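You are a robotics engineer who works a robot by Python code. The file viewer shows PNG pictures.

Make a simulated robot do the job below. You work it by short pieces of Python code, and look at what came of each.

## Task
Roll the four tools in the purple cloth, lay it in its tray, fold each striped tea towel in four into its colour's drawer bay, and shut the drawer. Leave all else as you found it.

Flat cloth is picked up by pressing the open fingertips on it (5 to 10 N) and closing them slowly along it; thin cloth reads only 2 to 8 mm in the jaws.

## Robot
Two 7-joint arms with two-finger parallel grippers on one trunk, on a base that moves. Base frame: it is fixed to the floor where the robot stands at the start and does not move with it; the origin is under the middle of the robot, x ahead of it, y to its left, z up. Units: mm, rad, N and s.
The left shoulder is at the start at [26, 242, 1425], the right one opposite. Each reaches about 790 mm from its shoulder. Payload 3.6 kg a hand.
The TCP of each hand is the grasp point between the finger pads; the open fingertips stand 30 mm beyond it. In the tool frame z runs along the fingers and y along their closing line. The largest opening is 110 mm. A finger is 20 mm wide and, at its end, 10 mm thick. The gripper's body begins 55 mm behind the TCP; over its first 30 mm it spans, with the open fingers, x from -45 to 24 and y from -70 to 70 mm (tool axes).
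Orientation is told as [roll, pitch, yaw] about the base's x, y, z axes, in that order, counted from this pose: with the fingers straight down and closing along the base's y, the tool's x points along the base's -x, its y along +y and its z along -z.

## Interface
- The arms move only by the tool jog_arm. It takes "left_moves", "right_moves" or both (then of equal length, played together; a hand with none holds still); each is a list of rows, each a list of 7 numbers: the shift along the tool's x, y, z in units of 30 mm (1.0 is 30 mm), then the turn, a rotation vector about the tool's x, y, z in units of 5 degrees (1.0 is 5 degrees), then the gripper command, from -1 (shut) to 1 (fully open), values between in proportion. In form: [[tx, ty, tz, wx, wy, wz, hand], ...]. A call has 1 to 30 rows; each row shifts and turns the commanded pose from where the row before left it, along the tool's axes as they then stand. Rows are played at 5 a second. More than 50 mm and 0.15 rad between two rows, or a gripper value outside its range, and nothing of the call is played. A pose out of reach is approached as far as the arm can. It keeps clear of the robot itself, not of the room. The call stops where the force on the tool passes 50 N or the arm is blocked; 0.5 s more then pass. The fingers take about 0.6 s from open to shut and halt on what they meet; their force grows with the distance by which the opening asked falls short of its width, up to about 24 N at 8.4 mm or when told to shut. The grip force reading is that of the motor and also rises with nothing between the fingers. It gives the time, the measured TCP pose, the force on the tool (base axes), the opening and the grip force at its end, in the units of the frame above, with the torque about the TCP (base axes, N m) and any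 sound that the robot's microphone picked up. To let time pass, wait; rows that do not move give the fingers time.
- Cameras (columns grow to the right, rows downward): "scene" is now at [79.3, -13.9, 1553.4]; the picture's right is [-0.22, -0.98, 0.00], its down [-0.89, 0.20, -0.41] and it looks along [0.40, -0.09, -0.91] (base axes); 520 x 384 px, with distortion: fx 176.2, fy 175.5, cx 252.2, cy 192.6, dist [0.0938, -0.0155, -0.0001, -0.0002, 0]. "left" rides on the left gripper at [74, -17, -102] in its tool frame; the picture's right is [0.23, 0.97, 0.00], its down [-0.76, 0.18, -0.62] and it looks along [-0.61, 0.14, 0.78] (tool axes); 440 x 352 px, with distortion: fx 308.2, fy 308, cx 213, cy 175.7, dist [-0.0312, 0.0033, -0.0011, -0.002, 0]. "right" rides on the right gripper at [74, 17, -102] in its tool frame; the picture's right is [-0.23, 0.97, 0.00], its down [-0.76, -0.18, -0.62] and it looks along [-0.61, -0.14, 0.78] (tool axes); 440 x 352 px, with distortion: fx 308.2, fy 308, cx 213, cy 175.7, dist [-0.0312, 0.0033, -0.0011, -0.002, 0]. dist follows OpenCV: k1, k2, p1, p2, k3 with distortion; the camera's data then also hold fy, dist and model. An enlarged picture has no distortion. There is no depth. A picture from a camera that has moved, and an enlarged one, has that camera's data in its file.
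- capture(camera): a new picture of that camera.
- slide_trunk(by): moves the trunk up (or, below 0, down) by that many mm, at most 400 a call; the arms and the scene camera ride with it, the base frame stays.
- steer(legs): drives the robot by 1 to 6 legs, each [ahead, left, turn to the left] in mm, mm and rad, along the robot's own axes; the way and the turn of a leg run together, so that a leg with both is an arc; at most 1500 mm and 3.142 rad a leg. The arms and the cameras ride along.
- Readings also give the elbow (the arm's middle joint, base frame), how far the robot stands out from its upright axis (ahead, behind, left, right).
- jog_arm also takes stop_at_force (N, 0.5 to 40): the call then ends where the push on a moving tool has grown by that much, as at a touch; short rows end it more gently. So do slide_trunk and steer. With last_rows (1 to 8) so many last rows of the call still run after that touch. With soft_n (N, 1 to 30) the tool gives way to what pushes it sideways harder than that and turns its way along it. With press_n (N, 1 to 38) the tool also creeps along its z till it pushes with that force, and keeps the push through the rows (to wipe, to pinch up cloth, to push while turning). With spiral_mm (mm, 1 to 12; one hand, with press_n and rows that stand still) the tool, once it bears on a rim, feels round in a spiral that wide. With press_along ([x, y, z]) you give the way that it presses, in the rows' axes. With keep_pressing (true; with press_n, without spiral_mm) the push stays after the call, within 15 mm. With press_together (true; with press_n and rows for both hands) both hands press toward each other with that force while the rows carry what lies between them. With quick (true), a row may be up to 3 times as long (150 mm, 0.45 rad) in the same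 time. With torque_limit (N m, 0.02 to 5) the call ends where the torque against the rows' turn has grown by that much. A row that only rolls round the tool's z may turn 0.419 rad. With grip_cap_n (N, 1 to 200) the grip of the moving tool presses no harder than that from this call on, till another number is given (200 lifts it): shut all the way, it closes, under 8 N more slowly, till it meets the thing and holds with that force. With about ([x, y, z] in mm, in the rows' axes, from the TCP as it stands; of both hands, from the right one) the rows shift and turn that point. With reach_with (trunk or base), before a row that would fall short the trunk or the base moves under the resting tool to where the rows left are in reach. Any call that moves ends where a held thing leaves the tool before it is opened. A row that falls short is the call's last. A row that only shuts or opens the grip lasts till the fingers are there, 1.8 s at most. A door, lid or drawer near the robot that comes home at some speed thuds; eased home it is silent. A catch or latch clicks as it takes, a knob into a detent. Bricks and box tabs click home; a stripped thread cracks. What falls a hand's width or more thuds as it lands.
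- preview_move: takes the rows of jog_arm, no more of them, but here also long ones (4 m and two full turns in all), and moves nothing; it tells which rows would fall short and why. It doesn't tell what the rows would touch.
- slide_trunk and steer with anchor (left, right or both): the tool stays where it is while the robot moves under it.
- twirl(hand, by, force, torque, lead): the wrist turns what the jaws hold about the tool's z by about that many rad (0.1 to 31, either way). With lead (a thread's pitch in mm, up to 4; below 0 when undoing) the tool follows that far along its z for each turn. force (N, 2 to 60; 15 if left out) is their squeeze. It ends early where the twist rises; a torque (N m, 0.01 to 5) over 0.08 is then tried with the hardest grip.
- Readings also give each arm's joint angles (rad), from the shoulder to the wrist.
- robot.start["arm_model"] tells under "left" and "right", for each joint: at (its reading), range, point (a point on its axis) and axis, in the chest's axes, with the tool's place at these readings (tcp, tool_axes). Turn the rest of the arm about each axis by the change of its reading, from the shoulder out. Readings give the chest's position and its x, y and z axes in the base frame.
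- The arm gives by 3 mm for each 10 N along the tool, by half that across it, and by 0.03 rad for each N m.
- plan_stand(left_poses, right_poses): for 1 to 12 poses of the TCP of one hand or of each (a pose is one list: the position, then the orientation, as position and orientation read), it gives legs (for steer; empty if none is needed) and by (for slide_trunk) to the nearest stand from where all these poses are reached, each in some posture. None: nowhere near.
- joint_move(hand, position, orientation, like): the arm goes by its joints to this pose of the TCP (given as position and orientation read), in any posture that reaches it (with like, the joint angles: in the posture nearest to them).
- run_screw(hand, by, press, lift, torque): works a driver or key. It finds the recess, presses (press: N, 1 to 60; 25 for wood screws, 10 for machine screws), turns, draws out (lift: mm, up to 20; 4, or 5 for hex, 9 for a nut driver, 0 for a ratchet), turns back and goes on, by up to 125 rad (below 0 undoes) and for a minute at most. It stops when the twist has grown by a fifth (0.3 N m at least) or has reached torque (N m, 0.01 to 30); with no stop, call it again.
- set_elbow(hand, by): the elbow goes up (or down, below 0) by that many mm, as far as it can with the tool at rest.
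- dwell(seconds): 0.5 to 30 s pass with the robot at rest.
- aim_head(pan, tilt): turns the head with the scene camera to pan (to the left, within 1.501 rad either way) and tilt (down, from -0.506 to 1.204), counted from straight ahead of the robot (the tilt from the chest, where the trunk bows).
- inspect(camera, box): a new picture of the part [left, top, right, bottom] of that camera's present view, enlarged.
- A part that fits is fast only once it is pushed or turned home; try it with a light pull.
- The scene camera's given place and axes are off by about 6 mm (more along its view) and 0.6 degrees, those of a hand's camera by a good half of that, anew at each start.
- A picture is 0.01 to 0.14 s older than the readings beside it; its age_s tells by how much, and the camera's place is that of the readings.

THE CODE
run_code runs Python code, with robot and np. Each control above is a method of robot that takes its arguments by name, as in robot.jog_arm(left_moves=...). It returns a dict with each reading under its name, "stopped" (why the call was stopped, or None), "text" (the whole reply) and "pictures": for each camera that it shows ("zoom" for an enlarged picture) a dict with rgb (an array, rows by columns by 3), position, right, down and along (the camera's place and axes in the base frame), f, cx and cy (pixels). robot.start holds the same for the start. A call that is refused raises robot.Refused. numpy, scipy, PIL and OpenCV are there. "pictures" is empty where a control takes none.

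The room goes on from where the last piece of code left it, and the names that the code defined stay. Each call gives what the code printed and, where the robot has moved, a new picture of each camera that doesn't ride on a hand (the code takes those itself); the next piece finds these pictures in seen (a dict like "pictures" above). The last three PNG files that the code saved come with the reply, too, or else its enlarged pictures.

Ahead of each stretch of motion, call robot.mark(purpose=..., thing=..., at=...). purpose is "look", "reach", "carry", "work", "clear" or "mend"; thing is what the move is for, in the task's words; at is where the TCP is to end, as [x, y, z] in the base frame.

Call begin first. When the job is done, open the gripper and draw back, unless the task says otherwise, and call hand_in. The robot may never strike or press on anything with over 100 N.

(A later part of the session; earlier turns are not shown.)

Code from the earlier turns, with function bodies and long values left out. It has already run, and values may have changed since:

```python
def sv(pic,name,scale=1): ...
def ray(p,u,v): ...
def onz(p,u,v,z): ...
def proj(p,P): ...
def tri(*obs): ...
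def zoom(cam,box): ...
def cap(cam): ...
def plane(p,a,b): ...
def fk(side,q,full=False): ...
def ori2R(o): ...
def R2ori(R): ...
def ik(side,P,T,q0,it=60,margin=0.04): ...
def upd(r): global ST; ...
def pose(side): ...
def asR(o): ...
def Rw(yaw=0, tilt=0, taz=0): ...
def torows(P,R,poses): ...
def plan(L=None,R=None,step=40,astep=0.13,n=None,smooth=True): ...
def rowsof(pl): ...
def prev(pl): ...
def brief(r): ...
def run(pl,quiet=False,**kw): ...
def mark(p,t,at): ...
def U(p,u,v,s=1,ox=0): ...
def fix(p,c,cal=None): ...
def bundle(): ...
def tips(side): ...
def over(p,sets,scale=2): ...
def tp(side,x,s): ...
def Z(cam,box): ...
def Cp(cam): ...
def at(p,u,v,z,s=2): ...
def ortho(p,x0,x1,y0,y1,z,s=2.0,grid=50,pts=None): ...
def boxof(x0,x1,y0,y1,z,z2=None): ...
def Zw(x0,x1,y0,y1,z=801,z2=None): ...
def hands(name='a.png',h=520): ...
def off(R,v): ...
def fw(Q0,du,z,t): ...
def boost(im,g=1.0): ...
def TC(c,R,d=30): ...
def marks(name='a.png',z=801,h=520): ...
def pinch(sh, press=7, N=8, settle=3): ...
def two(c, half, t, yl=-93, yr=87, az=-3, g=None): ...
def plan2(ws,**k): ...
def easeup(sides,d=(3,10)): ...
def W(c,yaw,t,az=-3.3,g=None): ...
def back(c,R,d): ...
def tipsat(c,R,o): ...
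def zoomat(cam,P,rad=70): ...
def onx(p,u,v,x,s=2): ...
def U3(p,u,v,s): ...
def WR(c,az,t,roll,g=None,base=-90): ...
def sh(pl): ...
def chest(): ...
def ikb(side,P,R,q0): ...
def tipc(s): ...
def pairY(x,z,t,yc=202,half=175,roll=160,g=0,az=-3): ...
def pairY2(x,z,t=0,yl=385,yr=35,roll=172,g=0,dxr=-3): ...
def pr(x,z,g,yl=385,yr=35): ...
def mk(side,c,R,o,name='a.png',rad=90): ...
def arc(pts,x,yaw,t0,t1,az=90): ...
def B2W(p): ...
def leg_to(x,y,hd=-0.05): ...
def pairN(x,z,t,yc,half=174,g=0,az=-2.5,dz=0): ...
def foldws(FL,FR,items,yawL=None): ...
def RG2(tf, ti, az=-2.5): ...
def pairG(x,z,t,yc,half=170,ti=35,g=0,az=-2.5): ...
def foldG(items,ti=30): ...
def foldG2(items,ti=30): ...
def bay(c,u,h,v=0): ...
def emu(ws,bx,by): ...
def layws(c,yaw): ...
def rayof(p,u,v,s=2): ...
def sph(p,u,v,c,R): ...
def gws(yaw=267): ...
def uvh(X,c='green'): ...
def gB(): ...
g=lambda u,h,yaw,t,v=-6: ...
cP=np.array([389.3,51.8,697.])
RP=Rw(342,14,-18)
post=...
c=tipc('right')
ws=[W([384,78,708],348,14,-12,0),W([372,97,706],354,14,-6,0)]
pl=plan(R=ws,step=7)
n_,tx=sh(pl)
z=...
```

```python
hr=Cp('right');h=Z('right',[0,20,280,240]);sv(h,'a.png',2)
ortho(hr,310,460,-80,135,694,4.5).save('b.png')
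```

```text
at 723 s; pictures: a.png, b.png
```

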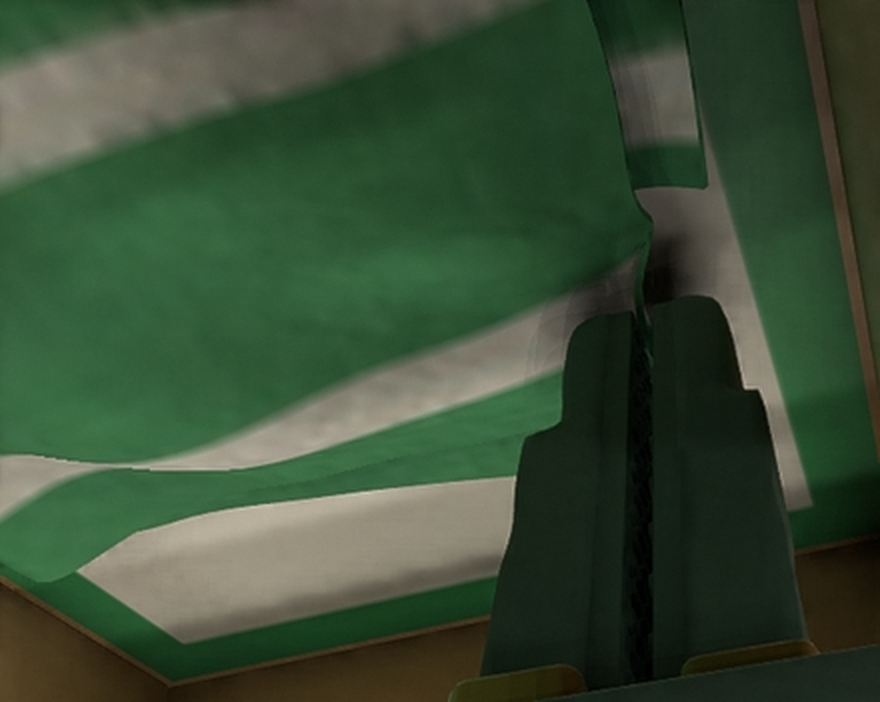

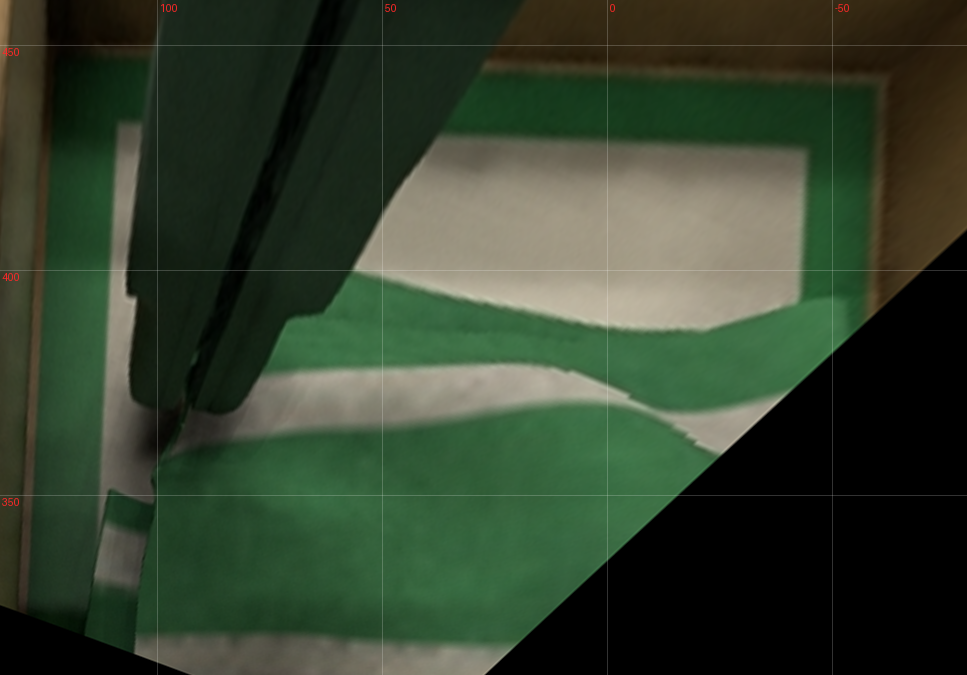

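```python
ws=[W([372,98,703],354,14,-6,0),W([372,101,703],354,14,-6,12),W([372,102,726],354,14,-6,14),W([392,68,730],350,14,-10,4),W([401,52,722],348,14,-12,0)]
pl=plan(R=ws,step=[5,5,9,15,10],n=[1,3,0,0,0],smooth=False);n_,tx=sh(pl);print(n_,tx)
if 'every' in tx:
    mark('reach','green tea towel',TC([401,52,697],Rw(348,14,-12)));r=run(pl)
    hr=Cp('right');ortho(hr,310,460,-80,135,694,4.5).save('b.png');sv(hr,'c.png',2)
    z=Zw(150,470,-90,150,690);sv(z,'a.png',2)
```

```text
12 every row is in reach
left [337.8 333.7 934.5] [ 0.2 -0.1 86.6] F [-0.2 -0.5  0.5] open 11.8 gf 0.0 elb [ 278.8  609.3 1051. ] q [1.0, 0.71, -1.11, 2.29, 2.06, -2.39, -2.42]
right [394.4  52.1 750.5] [  0.1 -14.  -11.9] F [-0.5  0.  -0.8] open 0.0 gf 18.7 elb [ 131.7 -127.7  913.4] q [0.38, 0.31, -0.78, 1.78, 2.71, 1.94, -2.83]
t 725.4 stopped None ["right joints allow a turn about the tool's z of: [1.571, -0.349]"] chest [35.1, 195.1, 1207.4]
at 725 s; pictures: scene, b.png, c.png, a.png
```

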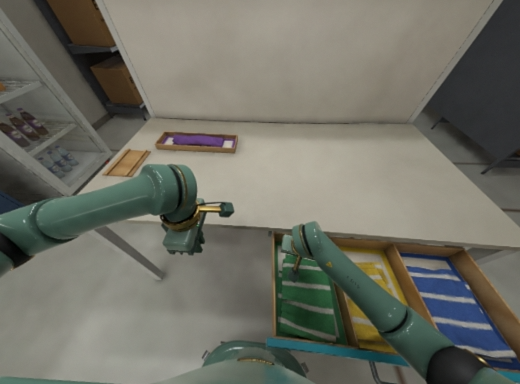

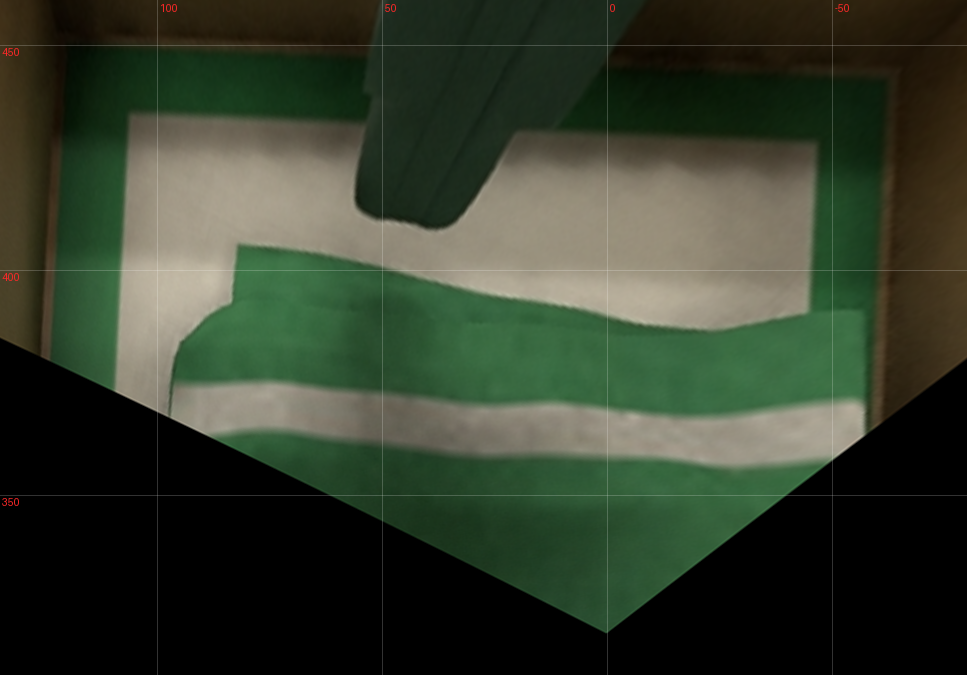

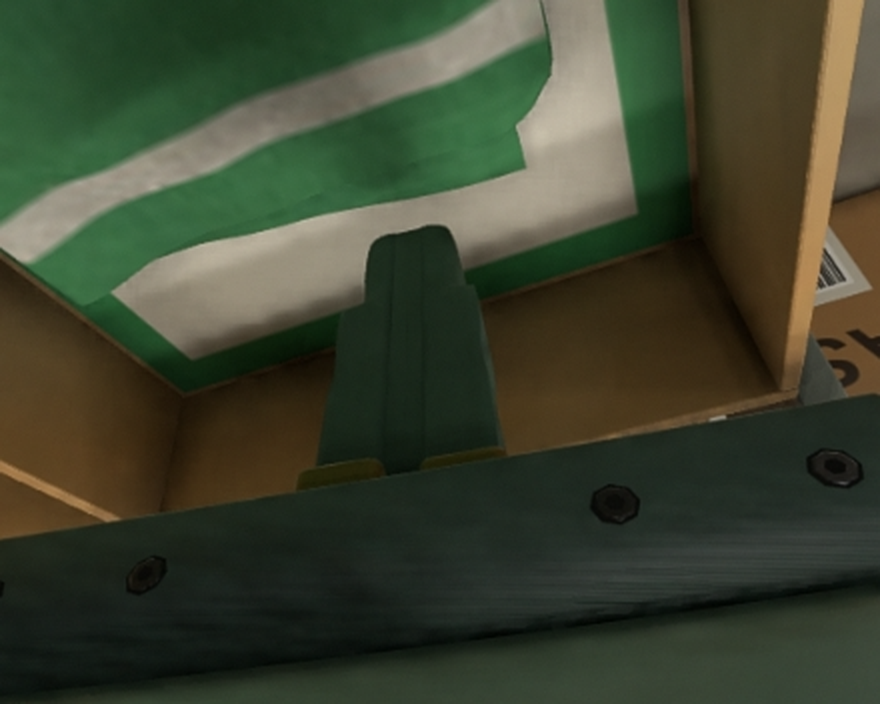

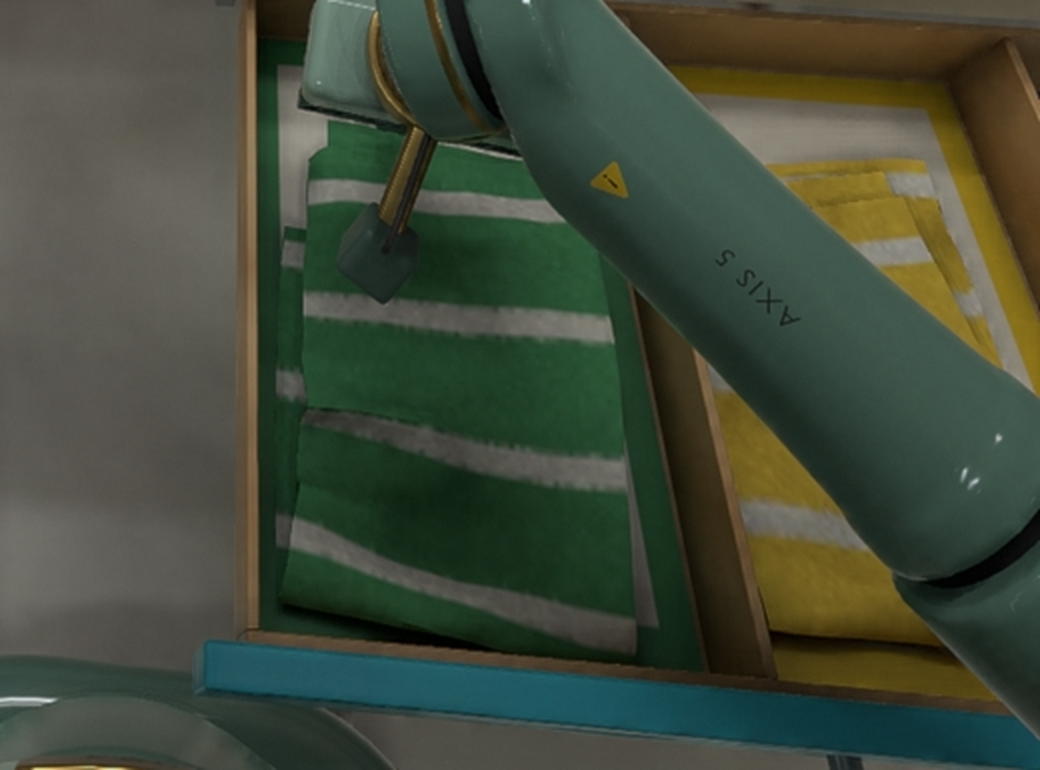

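```python
Rq=Rw(348,14,-12)
r=run(plan(R=[(TC([405.5,59,698.5],Rq),Rq,0)],step=9,smooth=False),quiet=True)
mark('work','green tea towel',TC([396,85,696],Rq))
r=upd(robot.jog_arm(right_moves=[[0,0,0,0,0,0,-1]]*3,press_n=4));c=tipc('right');print(c);brief(r)
r=run(plan(R=[W(c+[-10,26,0],353,14,-7,0)],step=4,smooth=False),press_n=4);c=tipc('right');print(c)
mark('clear','green tea towel',c+[-10,-10,70])
r=run(plan(R=[W(c+[0,0,8],353,14,-7,0),W(c+[-5,-22,40],350,14,-10,0)],step=[4,15],smooth=False),quiet=True)
hr=Cp('right');ortho(hr,310,460,-80,135,694,4.5).save('b.png');sv(hr,'c.png',2)
z=Zw(150,470,-90,150,690);sv(z,'a.png',2)
```

```text
[405.4  60.2 695.3]
left [337.8 333.6 934.5] [ 0.2 -0.1 86.6] F [-0.1 -0.3 -1.3] open 11.8 gf 0.1 elb [ 278.8  609.3 1051. ] q [1.0, 0.71, -1.11, 2.29, 2.06, -2.39, -2.42]
right [398.3  61.7 724.4] [  0.  -13.9 -11.7] F [-1.2 -0.8  0.3] open 0.0 gf 18.7 elb [ 127.8 -111.6  910. ] q [0.37, 0.26, -0.76, 1.67, 2.72, 1.83, -2.81]
t 727.3 stopped None ["right joints allow a turn about the tool's z of: [1.396, -0.349]"] chest [32.7, 196.6, 1206.3]
left [337.6 333.6 934.6] [ 0.2 -0.1 86.6] F [-0.4  0.3 -0.5] open 11.8 gf 0.0 elb [ 278.8  609.3 1051. ] q [1.0, 0.71, -1.11, 2.29, 2.06, -2.39, -2.42]
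right [389.4  87.1 724.4] [ -0.5 -14.2  -7.3] F [-0.1 -1.4  6.8] open 0.0 gf 18.9 elb [ 130.  -103.2  905. ] q [0.37, 0.23, -0.82, 1.67, 2.69, 1.83, -2.82]
t 729.2 stopped None ["right joints allow a turn about the tool's z of: [1.396, -0.349]"] chest [32.4, 196.6, 1206.4]
[396.6  85.9 695.3]
at 731 s; pictures: scene, b.png, c.png, a.png
```

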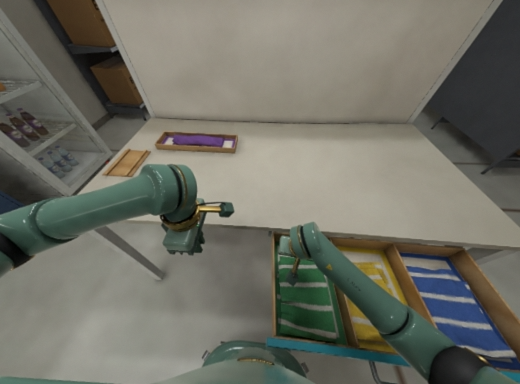

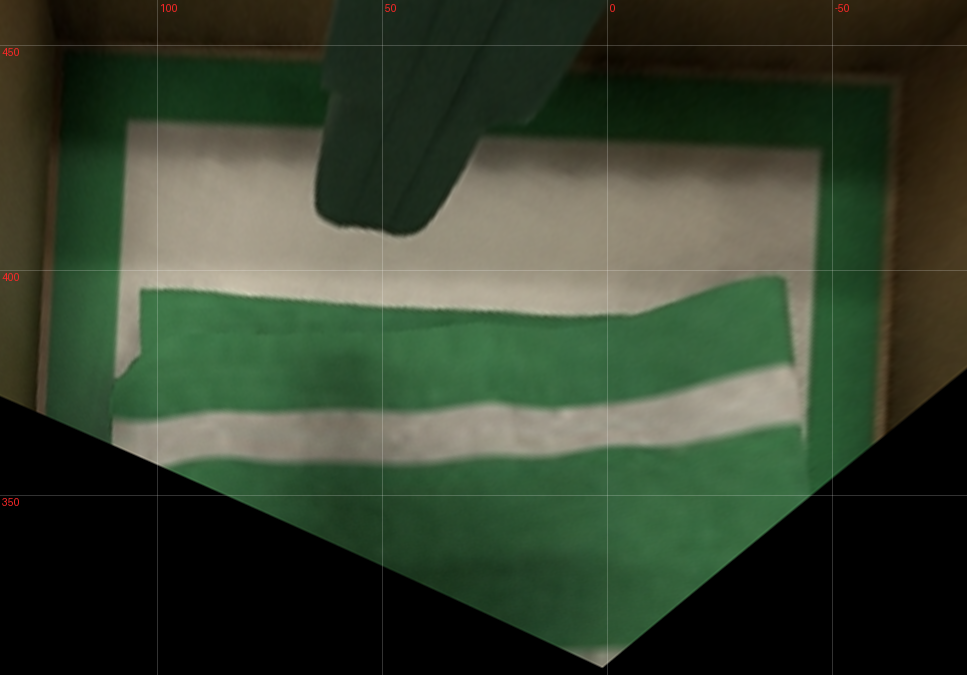

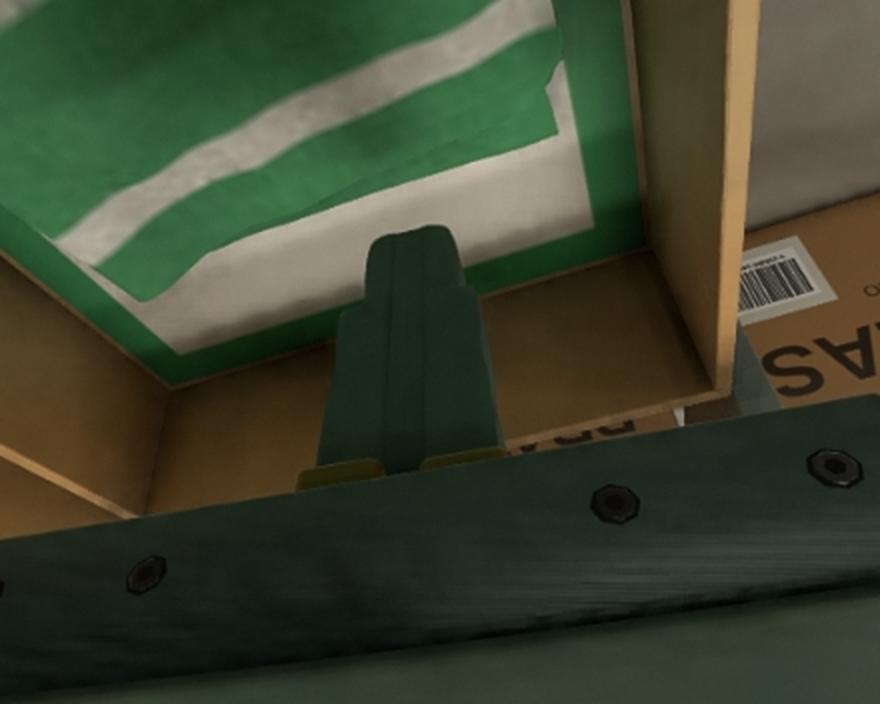

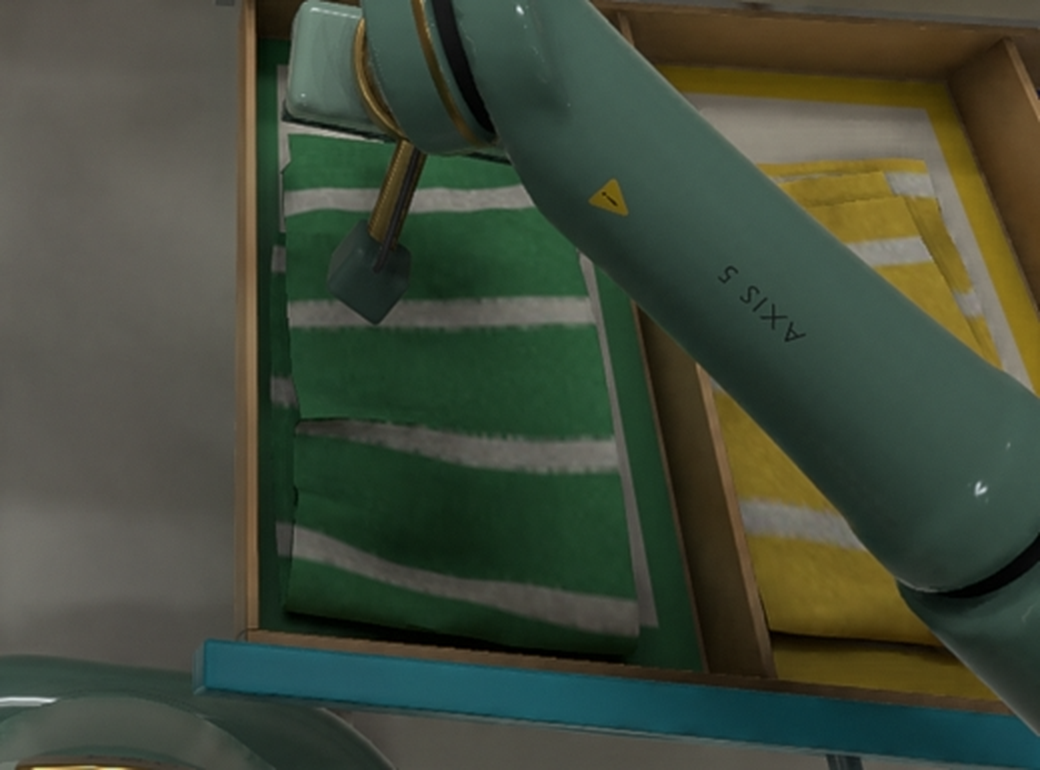

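```python
z=Zw(290,420,40,140,692);sv(z,'a.png',2)
z2=Zw(160,310,30,140,692);sv(z2,'b.png',2)
z3=Zw(160,430,-480,-260,692);sv(z3,'c.png',2)
```

```text
at 731 s; pictures: a.png, b.png, c.png
```

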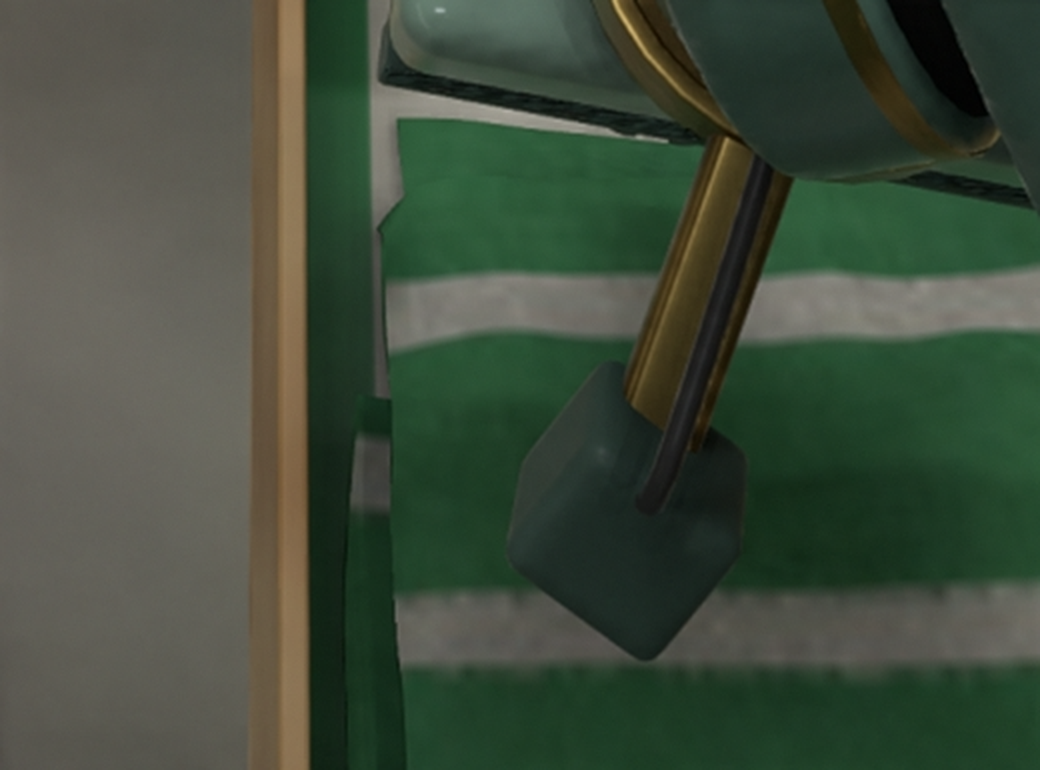

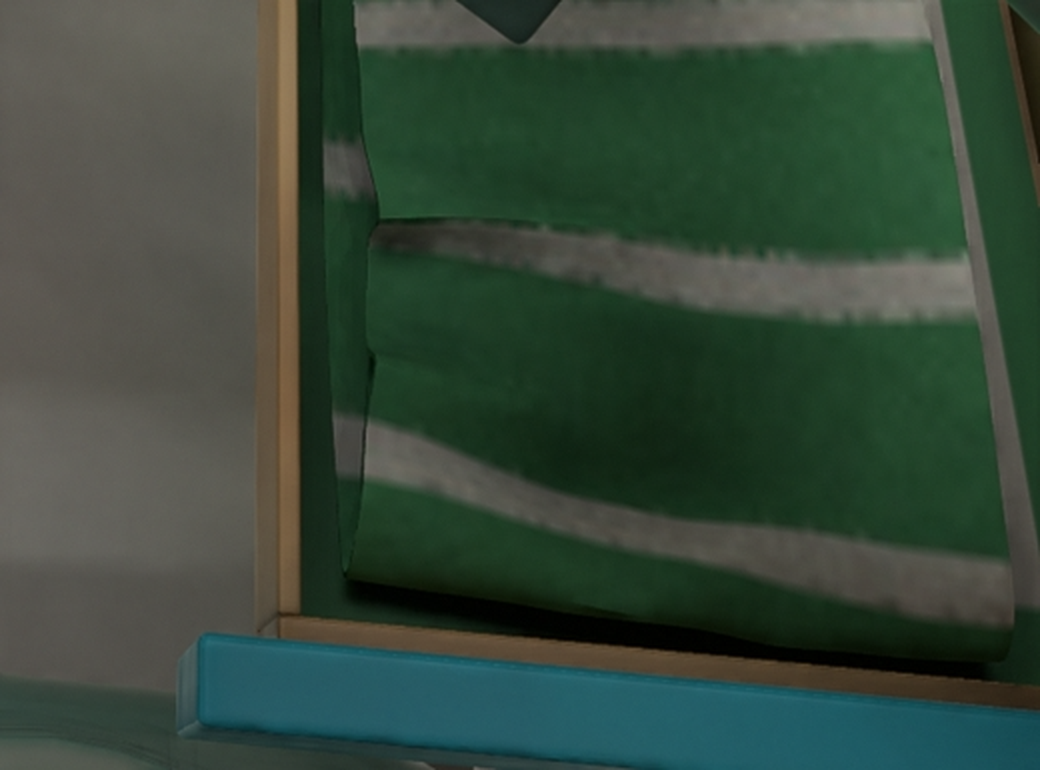

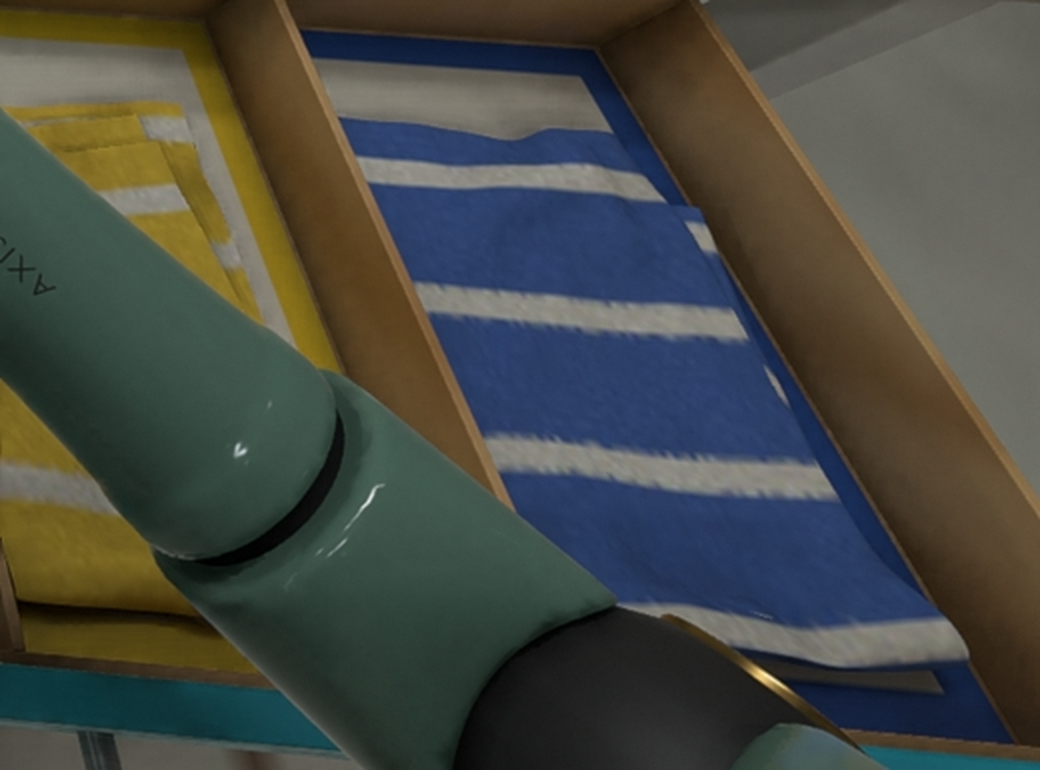

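```python
for nm,p_,uv,zz in (('gUI',z,(398,120),693),('gUO',z,(380,215),697),('gLO',z,(359,396),692),('g spine L',z2,(345,577),700),('g spine R',z2,(1005,660),700),('g wall',z2,(280,617),738),
                    ('bU',z3,(612,131),694),('bL',z3,(698,208),692),('bL2',z3,(668,205),694),('b spine R',z3,(968,660),700),('b tube',z3,(342,118),700),
                    ('yUO',z3,(160,141),697),('yUI',z3,(135,115),695),('yLI',z3,(183,103),693),('yLO',z3,(197,143),692)):
    print(nm,at(p_,*uv,zz).round())
```

```text
gUI [398. 105. 693.]
gUO [379. 111. 697.]
gLO [347. 116. 692.]
g spine L [189. 124. 700.]
g spine R [178. -23. 700.]
g wall [179. 143. 738.]
bU [ 382. -445.  694.]
bL [ 346. -465.  692.]
bL2 [ 347. -449.  694.]
b spine R [ 177. -446.  700.]
b tube [ 383. -309.  700.]
yUO [ 371. -216.  697.]
yUI [ 384. -210.  695.]
yLI [ 392. -238.  693.]
yLO [ 372. -237.  692.]
at 731 s; pictures: none, as the robot has not moved
```

```python
Rq=Rw(355,14,-5)
mark('work','green tea towel',TC([386,90,696],Rq))
r=run(plan(R=[(TC([398,84,716],Rq),Rq,0),(TC([401,88,696.5],Rq),Rq,0)],step=[14,9],smooth=False),quiet=True)
r=upd(robot.jog_arm(right_moves=[[0,0,0,0,0,0,-1]]*2,press_n=3.5));c=tipc('right');print(c);brief(r)
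r=run(plan(R=[(TC(c+[-16,2,0],Rq),Rq,0)],step=3.5,smooth=False),press_n=3.5);c=tipc('right');print(c)
mark('clear','green tea towel',c+[-10,-10,70])
r=run(plan(R=[(TC(c+[2,0,8],Rq),Rq,0),W(c+[-8,-12,48],350,14,-10,0)],step=[4,15],smooth=False),quiet=True)
hr=Cp('right');ortho(hr,310,460,-80,135,694,4.5).save('b.png');sv(hr,'c.png',2)
z=Zw(150,470,-90,150,690);sv(z,'a.png',2)
```

```text
[402.3  89.4 694.5]
left [337.7 333.7 934.6] [ 0.2 -0.1 86.6] F [-0.3  0.1  0.2] open 11.8 gf 0.0 elb [ 278.8  609.3 1051. ] q [1.0, 0.71, -1.11, 2.29, 2.06, -2.39, -2.42]
right [395.1  90.1 723.6] [ -0.1 -13.9  -5. ] F [-0.9  0.   2.6] open 0.0 gf 18.6 elb [ 135.2 -101.1  907.2] q [0.39, 0.22, -0.83, 1.65, 2.73, 1.82, -2.86]
t 733.1 stopped None ["right joints allow a turn about the tool's z of: [1.396, -0.175]"] chest [32.5, 196.6, 1206.4]
left [337.6 333.7 934.5] [ 0.2 -0.1 86.6] F [0.7 0.  0. ] open 11.8 gf 0.0 elb [ 277.7  609.5 1050.6] q [1.0, 0.71, -1.11, 2.29, 2.06, -2.39, -2.42]
right [381.6  91.4 725.2] [  0.1 -14.2  -5. ] F [ 1.3 -0.4  5.6] open 0.0 gf 18.9 elb [ 126.3 -102.3  907.3] q [0.35, 0.24, -0.84, 1.7, 2.7, 1.82, -2.84]
t 734.5 stopped None ["right joints allow a turn about the tool's z of: [1.396, -0.349]"] chest [32.5, 196.6, 1206.4]
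[388.9  90.8 696.1]
at 736 s; pictures: scene, b.png, c.png, a.png
```

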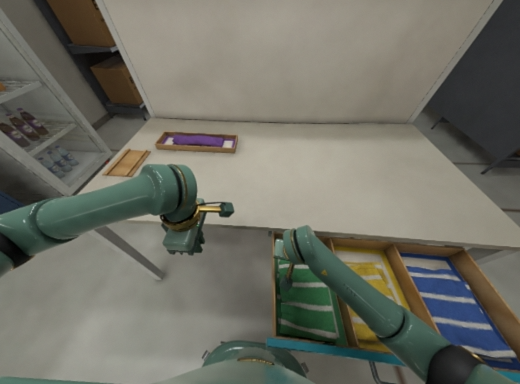

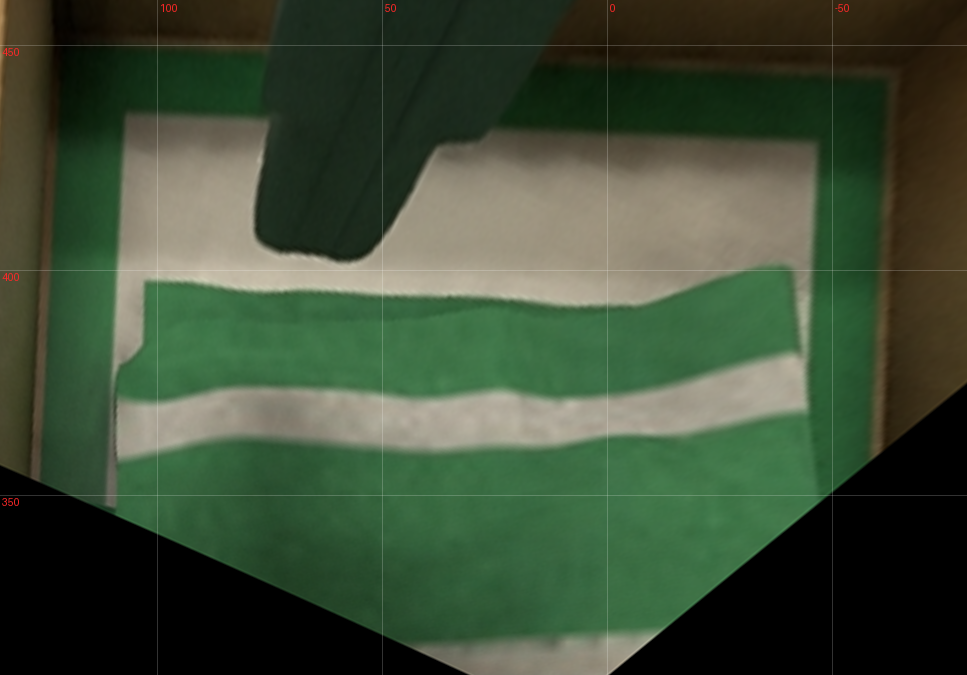

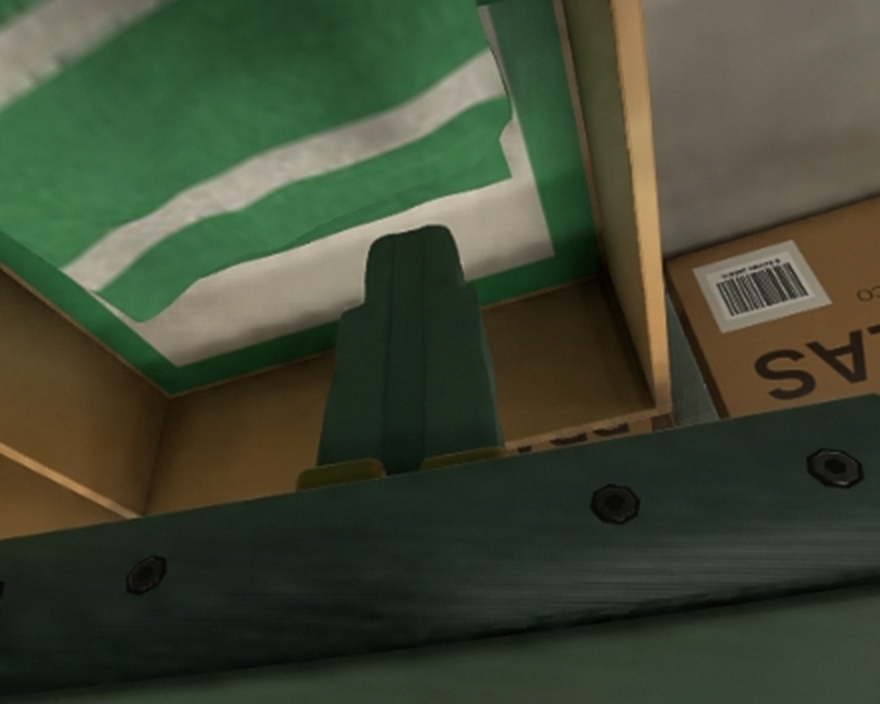

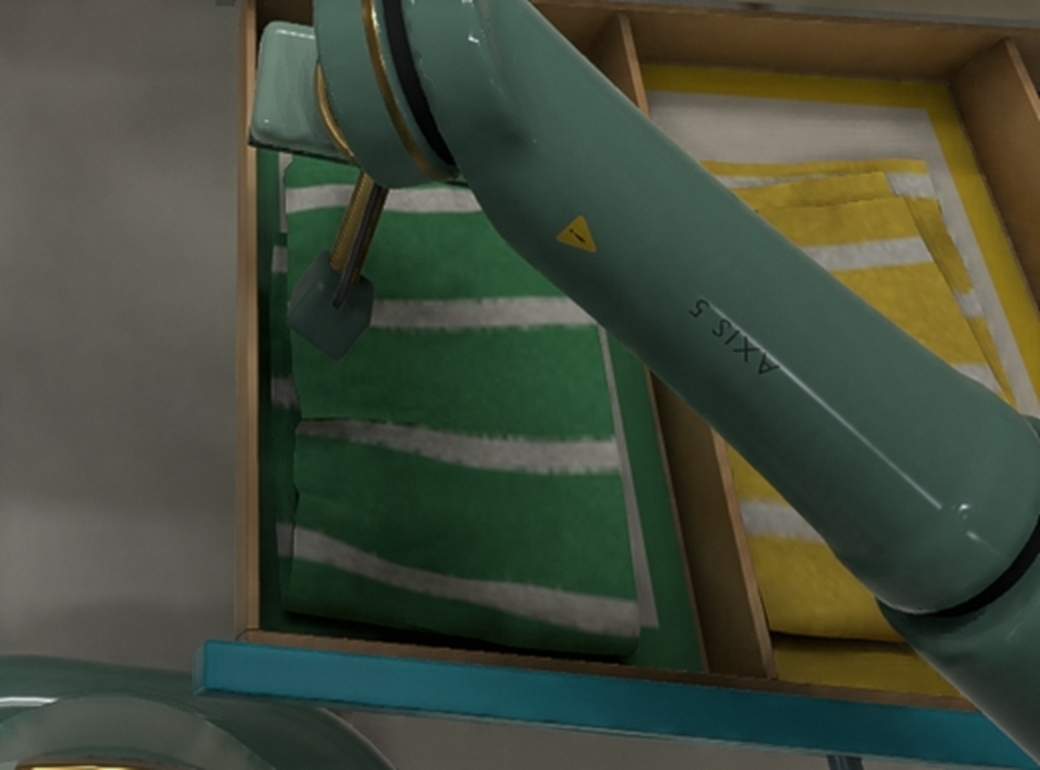

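```python
cS=np.array([204.,88,694])
ws=[W([335,80,765],325,10,-10,10),W([250,85,765],285,2,-3,28),W(cS+[2,0,48],267,-6,-3,34)]
post=[W(cS+[0,0,2],267,-6,-3,34),W(cS+[6,0,-3],267,0,-3,34),W(cS+[22,0,-3],267,0,-3,0),W(cS+[-10,0,12],267,-6,-3,0),W(cS+[-10,0,100],267,0,-3,0)]
print(sh(plan(R=ws+post,step=100,astep=0.4,smooth=False)))
pl=plan(R=ws,step=[25,25,16],astep=0.14);n_,tx=sh(pl);print(n_,tx)
if 'every' in tx:
    mark('reach','green tea towel',post[0][0]);r=run(pl)
    hr=Cp('right');sv(hr,'c.png',2);h=mk('right',cS+[0,0,0],Rw(267,-6,-3),34,'a.png',80)
    z=Zw(140,330,-40,170,720);sv(z,'b.png',2)
```

```text
(10, 'every row is in reach')
13 every row is in reach
left [337.7 333.6 934.5] [ 0.2 -0.1 86.6] F [ 0.   0.  -0.6] open 11.8 gf 0.0 elb [ 280.1  606.8 1049.4] q [1.0, 0.71, -1.11, 2.29, 2.06, -2.39, -2.42]
right [209.3  90.1 772.2] [ -6.1   0.2 -93. ] F [-0.1  0.   0.7] open 33.8 gf 0.1 elb [  7.7 -89.6 894.6] q [-0.03, 0.2, -0.7, 2.16, 2.2, 2.61, -1.88]
t 739.5 stopped None ["right joints allow a turn about the tool's z of: [0.873, -1.745]"] chest [32.6, 196.6, 1206.3]
at 739 s; pictures: scene, c.png, a.png, b.png
```

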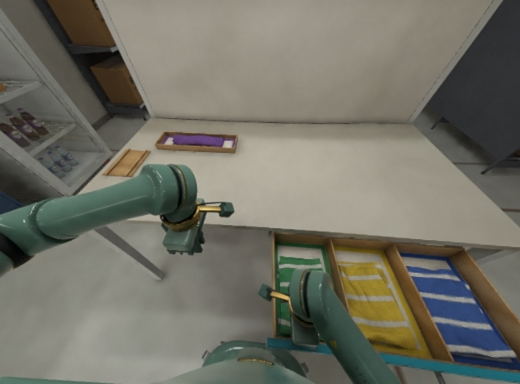

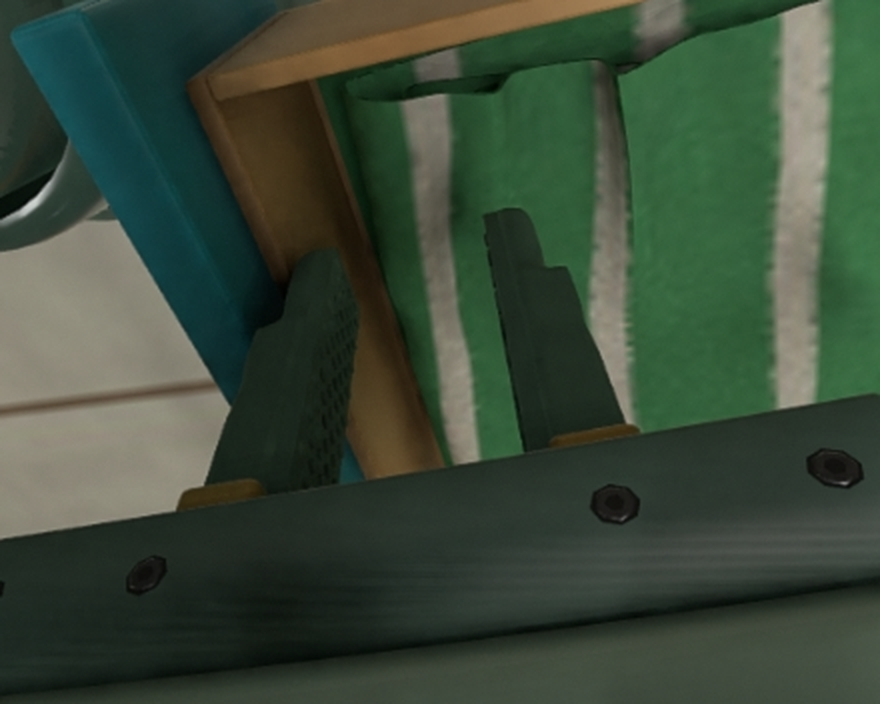

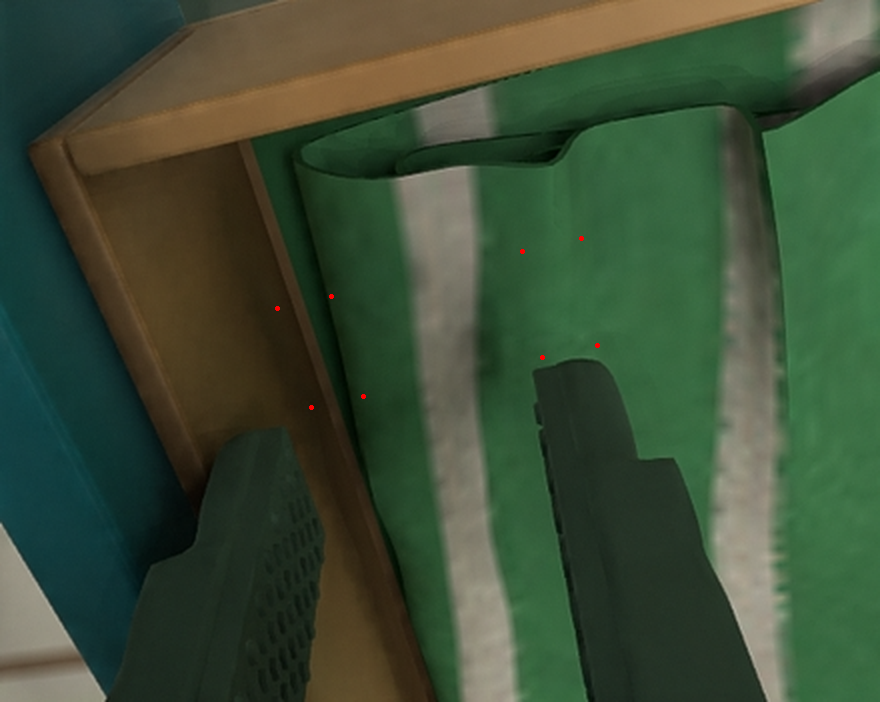

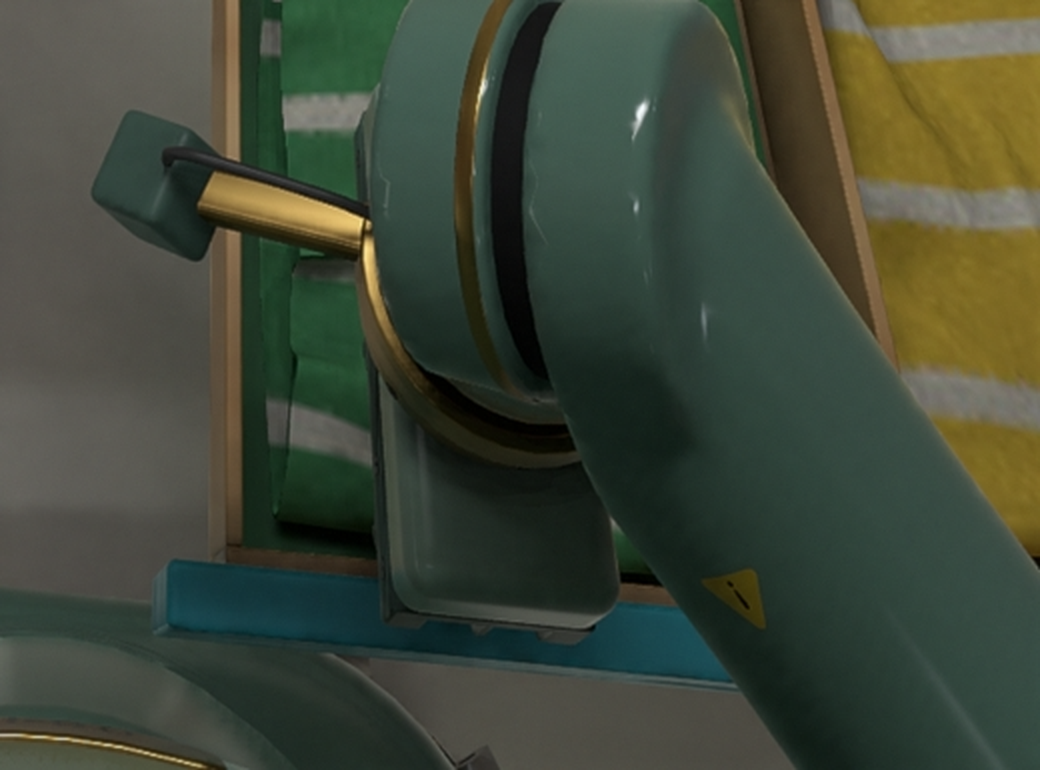

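```python
Rq=Rw(267,-2,-3)
mark('work','green tea towel',TC([204,84,698],Rq))
r=run(plan(R=[(TC([224,82,724],Rq),Rq,4),(TC([227,82,700],Rq),Rq,0)],step=[9,8],smooth=False),quiet=True)
r=upd(robot.jog_arm(right_moves=[[0,0,0,0,0,0,-1]]*2,press_n=4));c=tipc('right');print(c);brief(r)
z0=Zw(150,470,-90,150,690)
r=run(plan(R=[(TC(c+[-24,1,0],Rq),Rq,0)],step=4,smooth=False),press_n=4);c=tipc('right');print(c)
z=Zw(150,470,-90,150,690);sv(z,'a.png',2);hr=Cp('right');sv(hr,'c.png',2);sv(z0,'b.png',2)
```

```text
[226.6  80.  697.7]
left [337.7 333.7 934.5] [ 0.2 -0.1 86.6] F [-0.7 -1.2  0. ] open 11.8 gf 0.1 elb [ 278.9  604.3 1052.9] q [1.0, 0.71, -1.11, 2.29, 2.06, -2.39, -2.42]
right [227.6  79.8 727.7] [ -2.    0.3 -93. ] F [0.2 0.4 1.1] open 0.0 gf 18.1 elb [-22.8 -57.4 895.1] q [-0.14, 0.09, -0.55, 2.03, 2.31, 2.21, -1.82]
t 742.0 stopped None ["right joints allow a turn about the tool's z of: [0.349, -1.92]"] chest [32.7, 196.6, 1206.1]
left [337.7 333.7 934.5] [ 0.2 -0.1 86.6] F [-0.7  0.8 -0.1] open 11.8 gf 0.1 elb [ 280.4  606.9 1051.2] q [1.0, 0.71, -1.11, 2.29, 2.06, -2.39, -2.42]
right [206.5  81.  724.8] [ -1.7  -0.1 -93.1] F [ 0.8 -0.2  4.1] open 0.0 gf 18.8 elb [-43.5 -58.2 901.5] q [-0.21, 0.1, -0.56, 2.06, 2.3, 2.17, -1.78]
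t 743.8 stopped None ["right joints allow a turn about the tool's z of: [0.349, -1.92]"] chest [32.7, 196.6, 1206.1]
[205.6  81.  694.8]
at 744 s; pictures: scene, a.png, c.png, b.png
```

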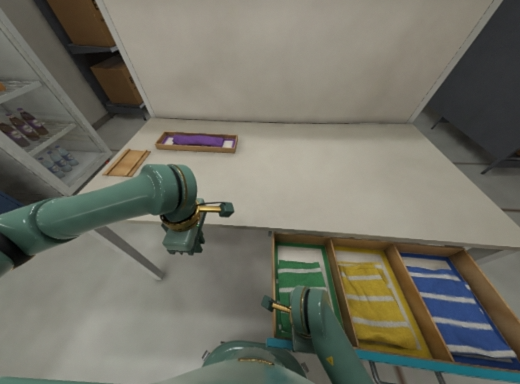

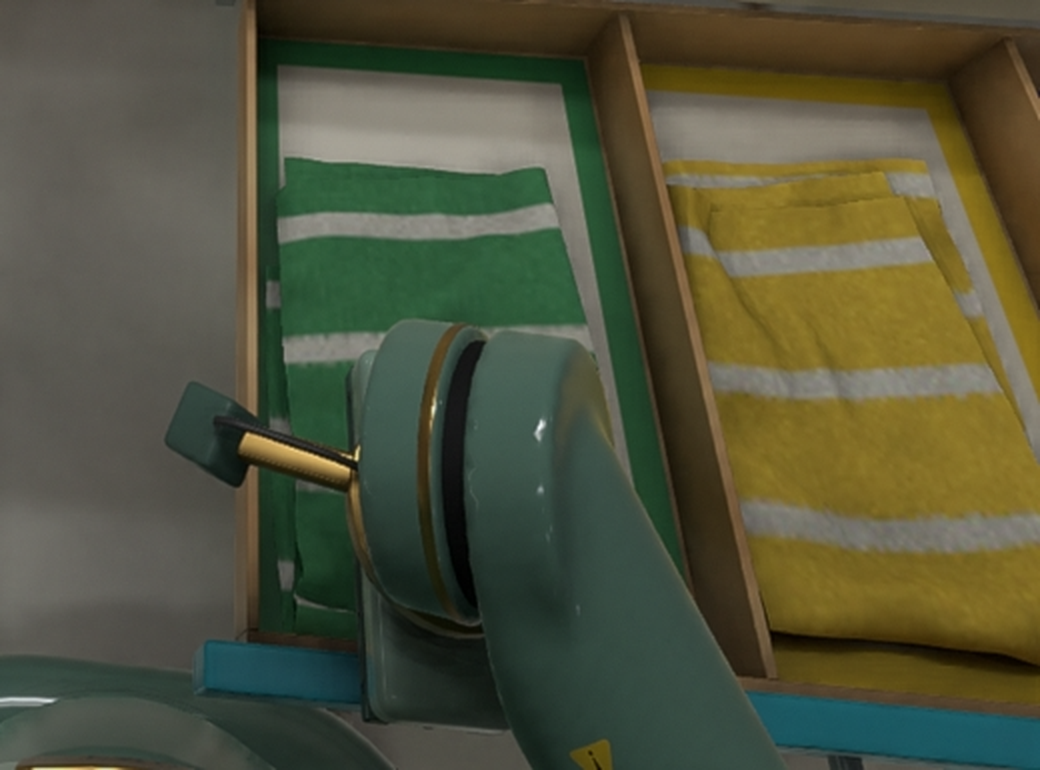

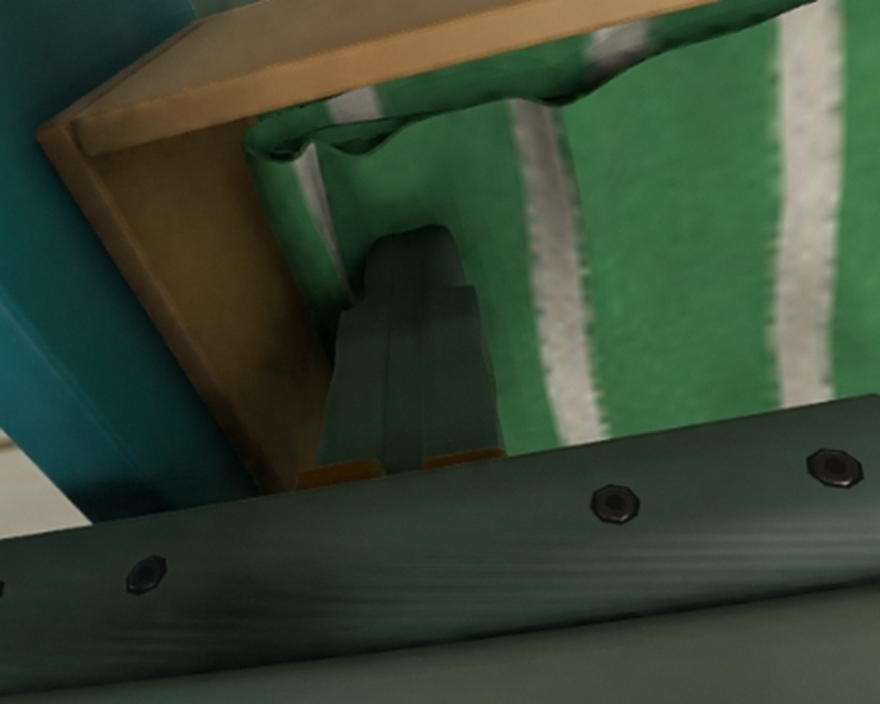

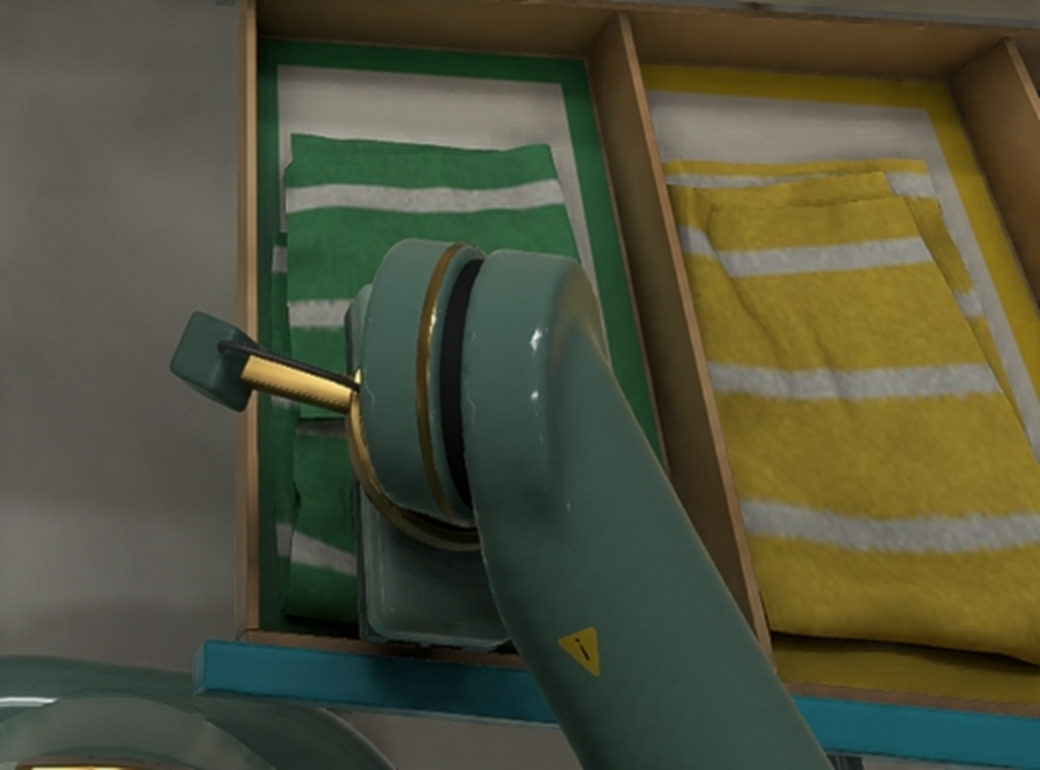

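```python
c=tipc('right')
mark('work','green tea towel',TC(c+[44,-6,0],Rq))
r=run(plan(R=[(TC(c+[44,-6,0],Rq),Rq,0)],step=5.5,smooth=False),press_n=4);c=tipc('right');print(c)
Rs=Rw(267,0,-3)
mark('reach','green tea towel',TC([226,62,696],Rs))
r=run(plan(R=[(TC(c+[0,0,10],Rq),Rq,0),(TC([236,66,730],Rs),Rs,20),(TC([226,62,735],Rs),Rs,42)],step=[5,14,8],smooth=False),quiet=True)
z=Zw(150,470,-90,150,690);sv(z,'a.png',2);h=mk('right',np.array([226,62,694]),Rs,42,'b.png',90)
```

```text
left [337.7 333.7 934.5] [ 0.2 -0.1 86.6] F [0.  0.  0.2] open 11.8 gf 0.2 elb [ 281.1  608.7 1051.2] q [1.0, 0.71, -1.11, 2.29, 2.06, -2.39, -2.42]
right [247.3  74.7 724.7] [ -2.7  -0.2 -92.6] F [-1.7  0.6  5. ] open 0.0 gf 18.9 elb [  0.  -59.6 893.1] q [-0.07, 0.09, -0.53, 1.97, 2.33, 2.24, -1.85]
t 746.0 stopped None ["right joints allow a turn about the tool's z of: [0.349, -1.745]"] chest [32.6, 196.7, 1206.1]
[245.9  74.7 694.7]
at 748 s; pictures: scene, a.png, b.png
```

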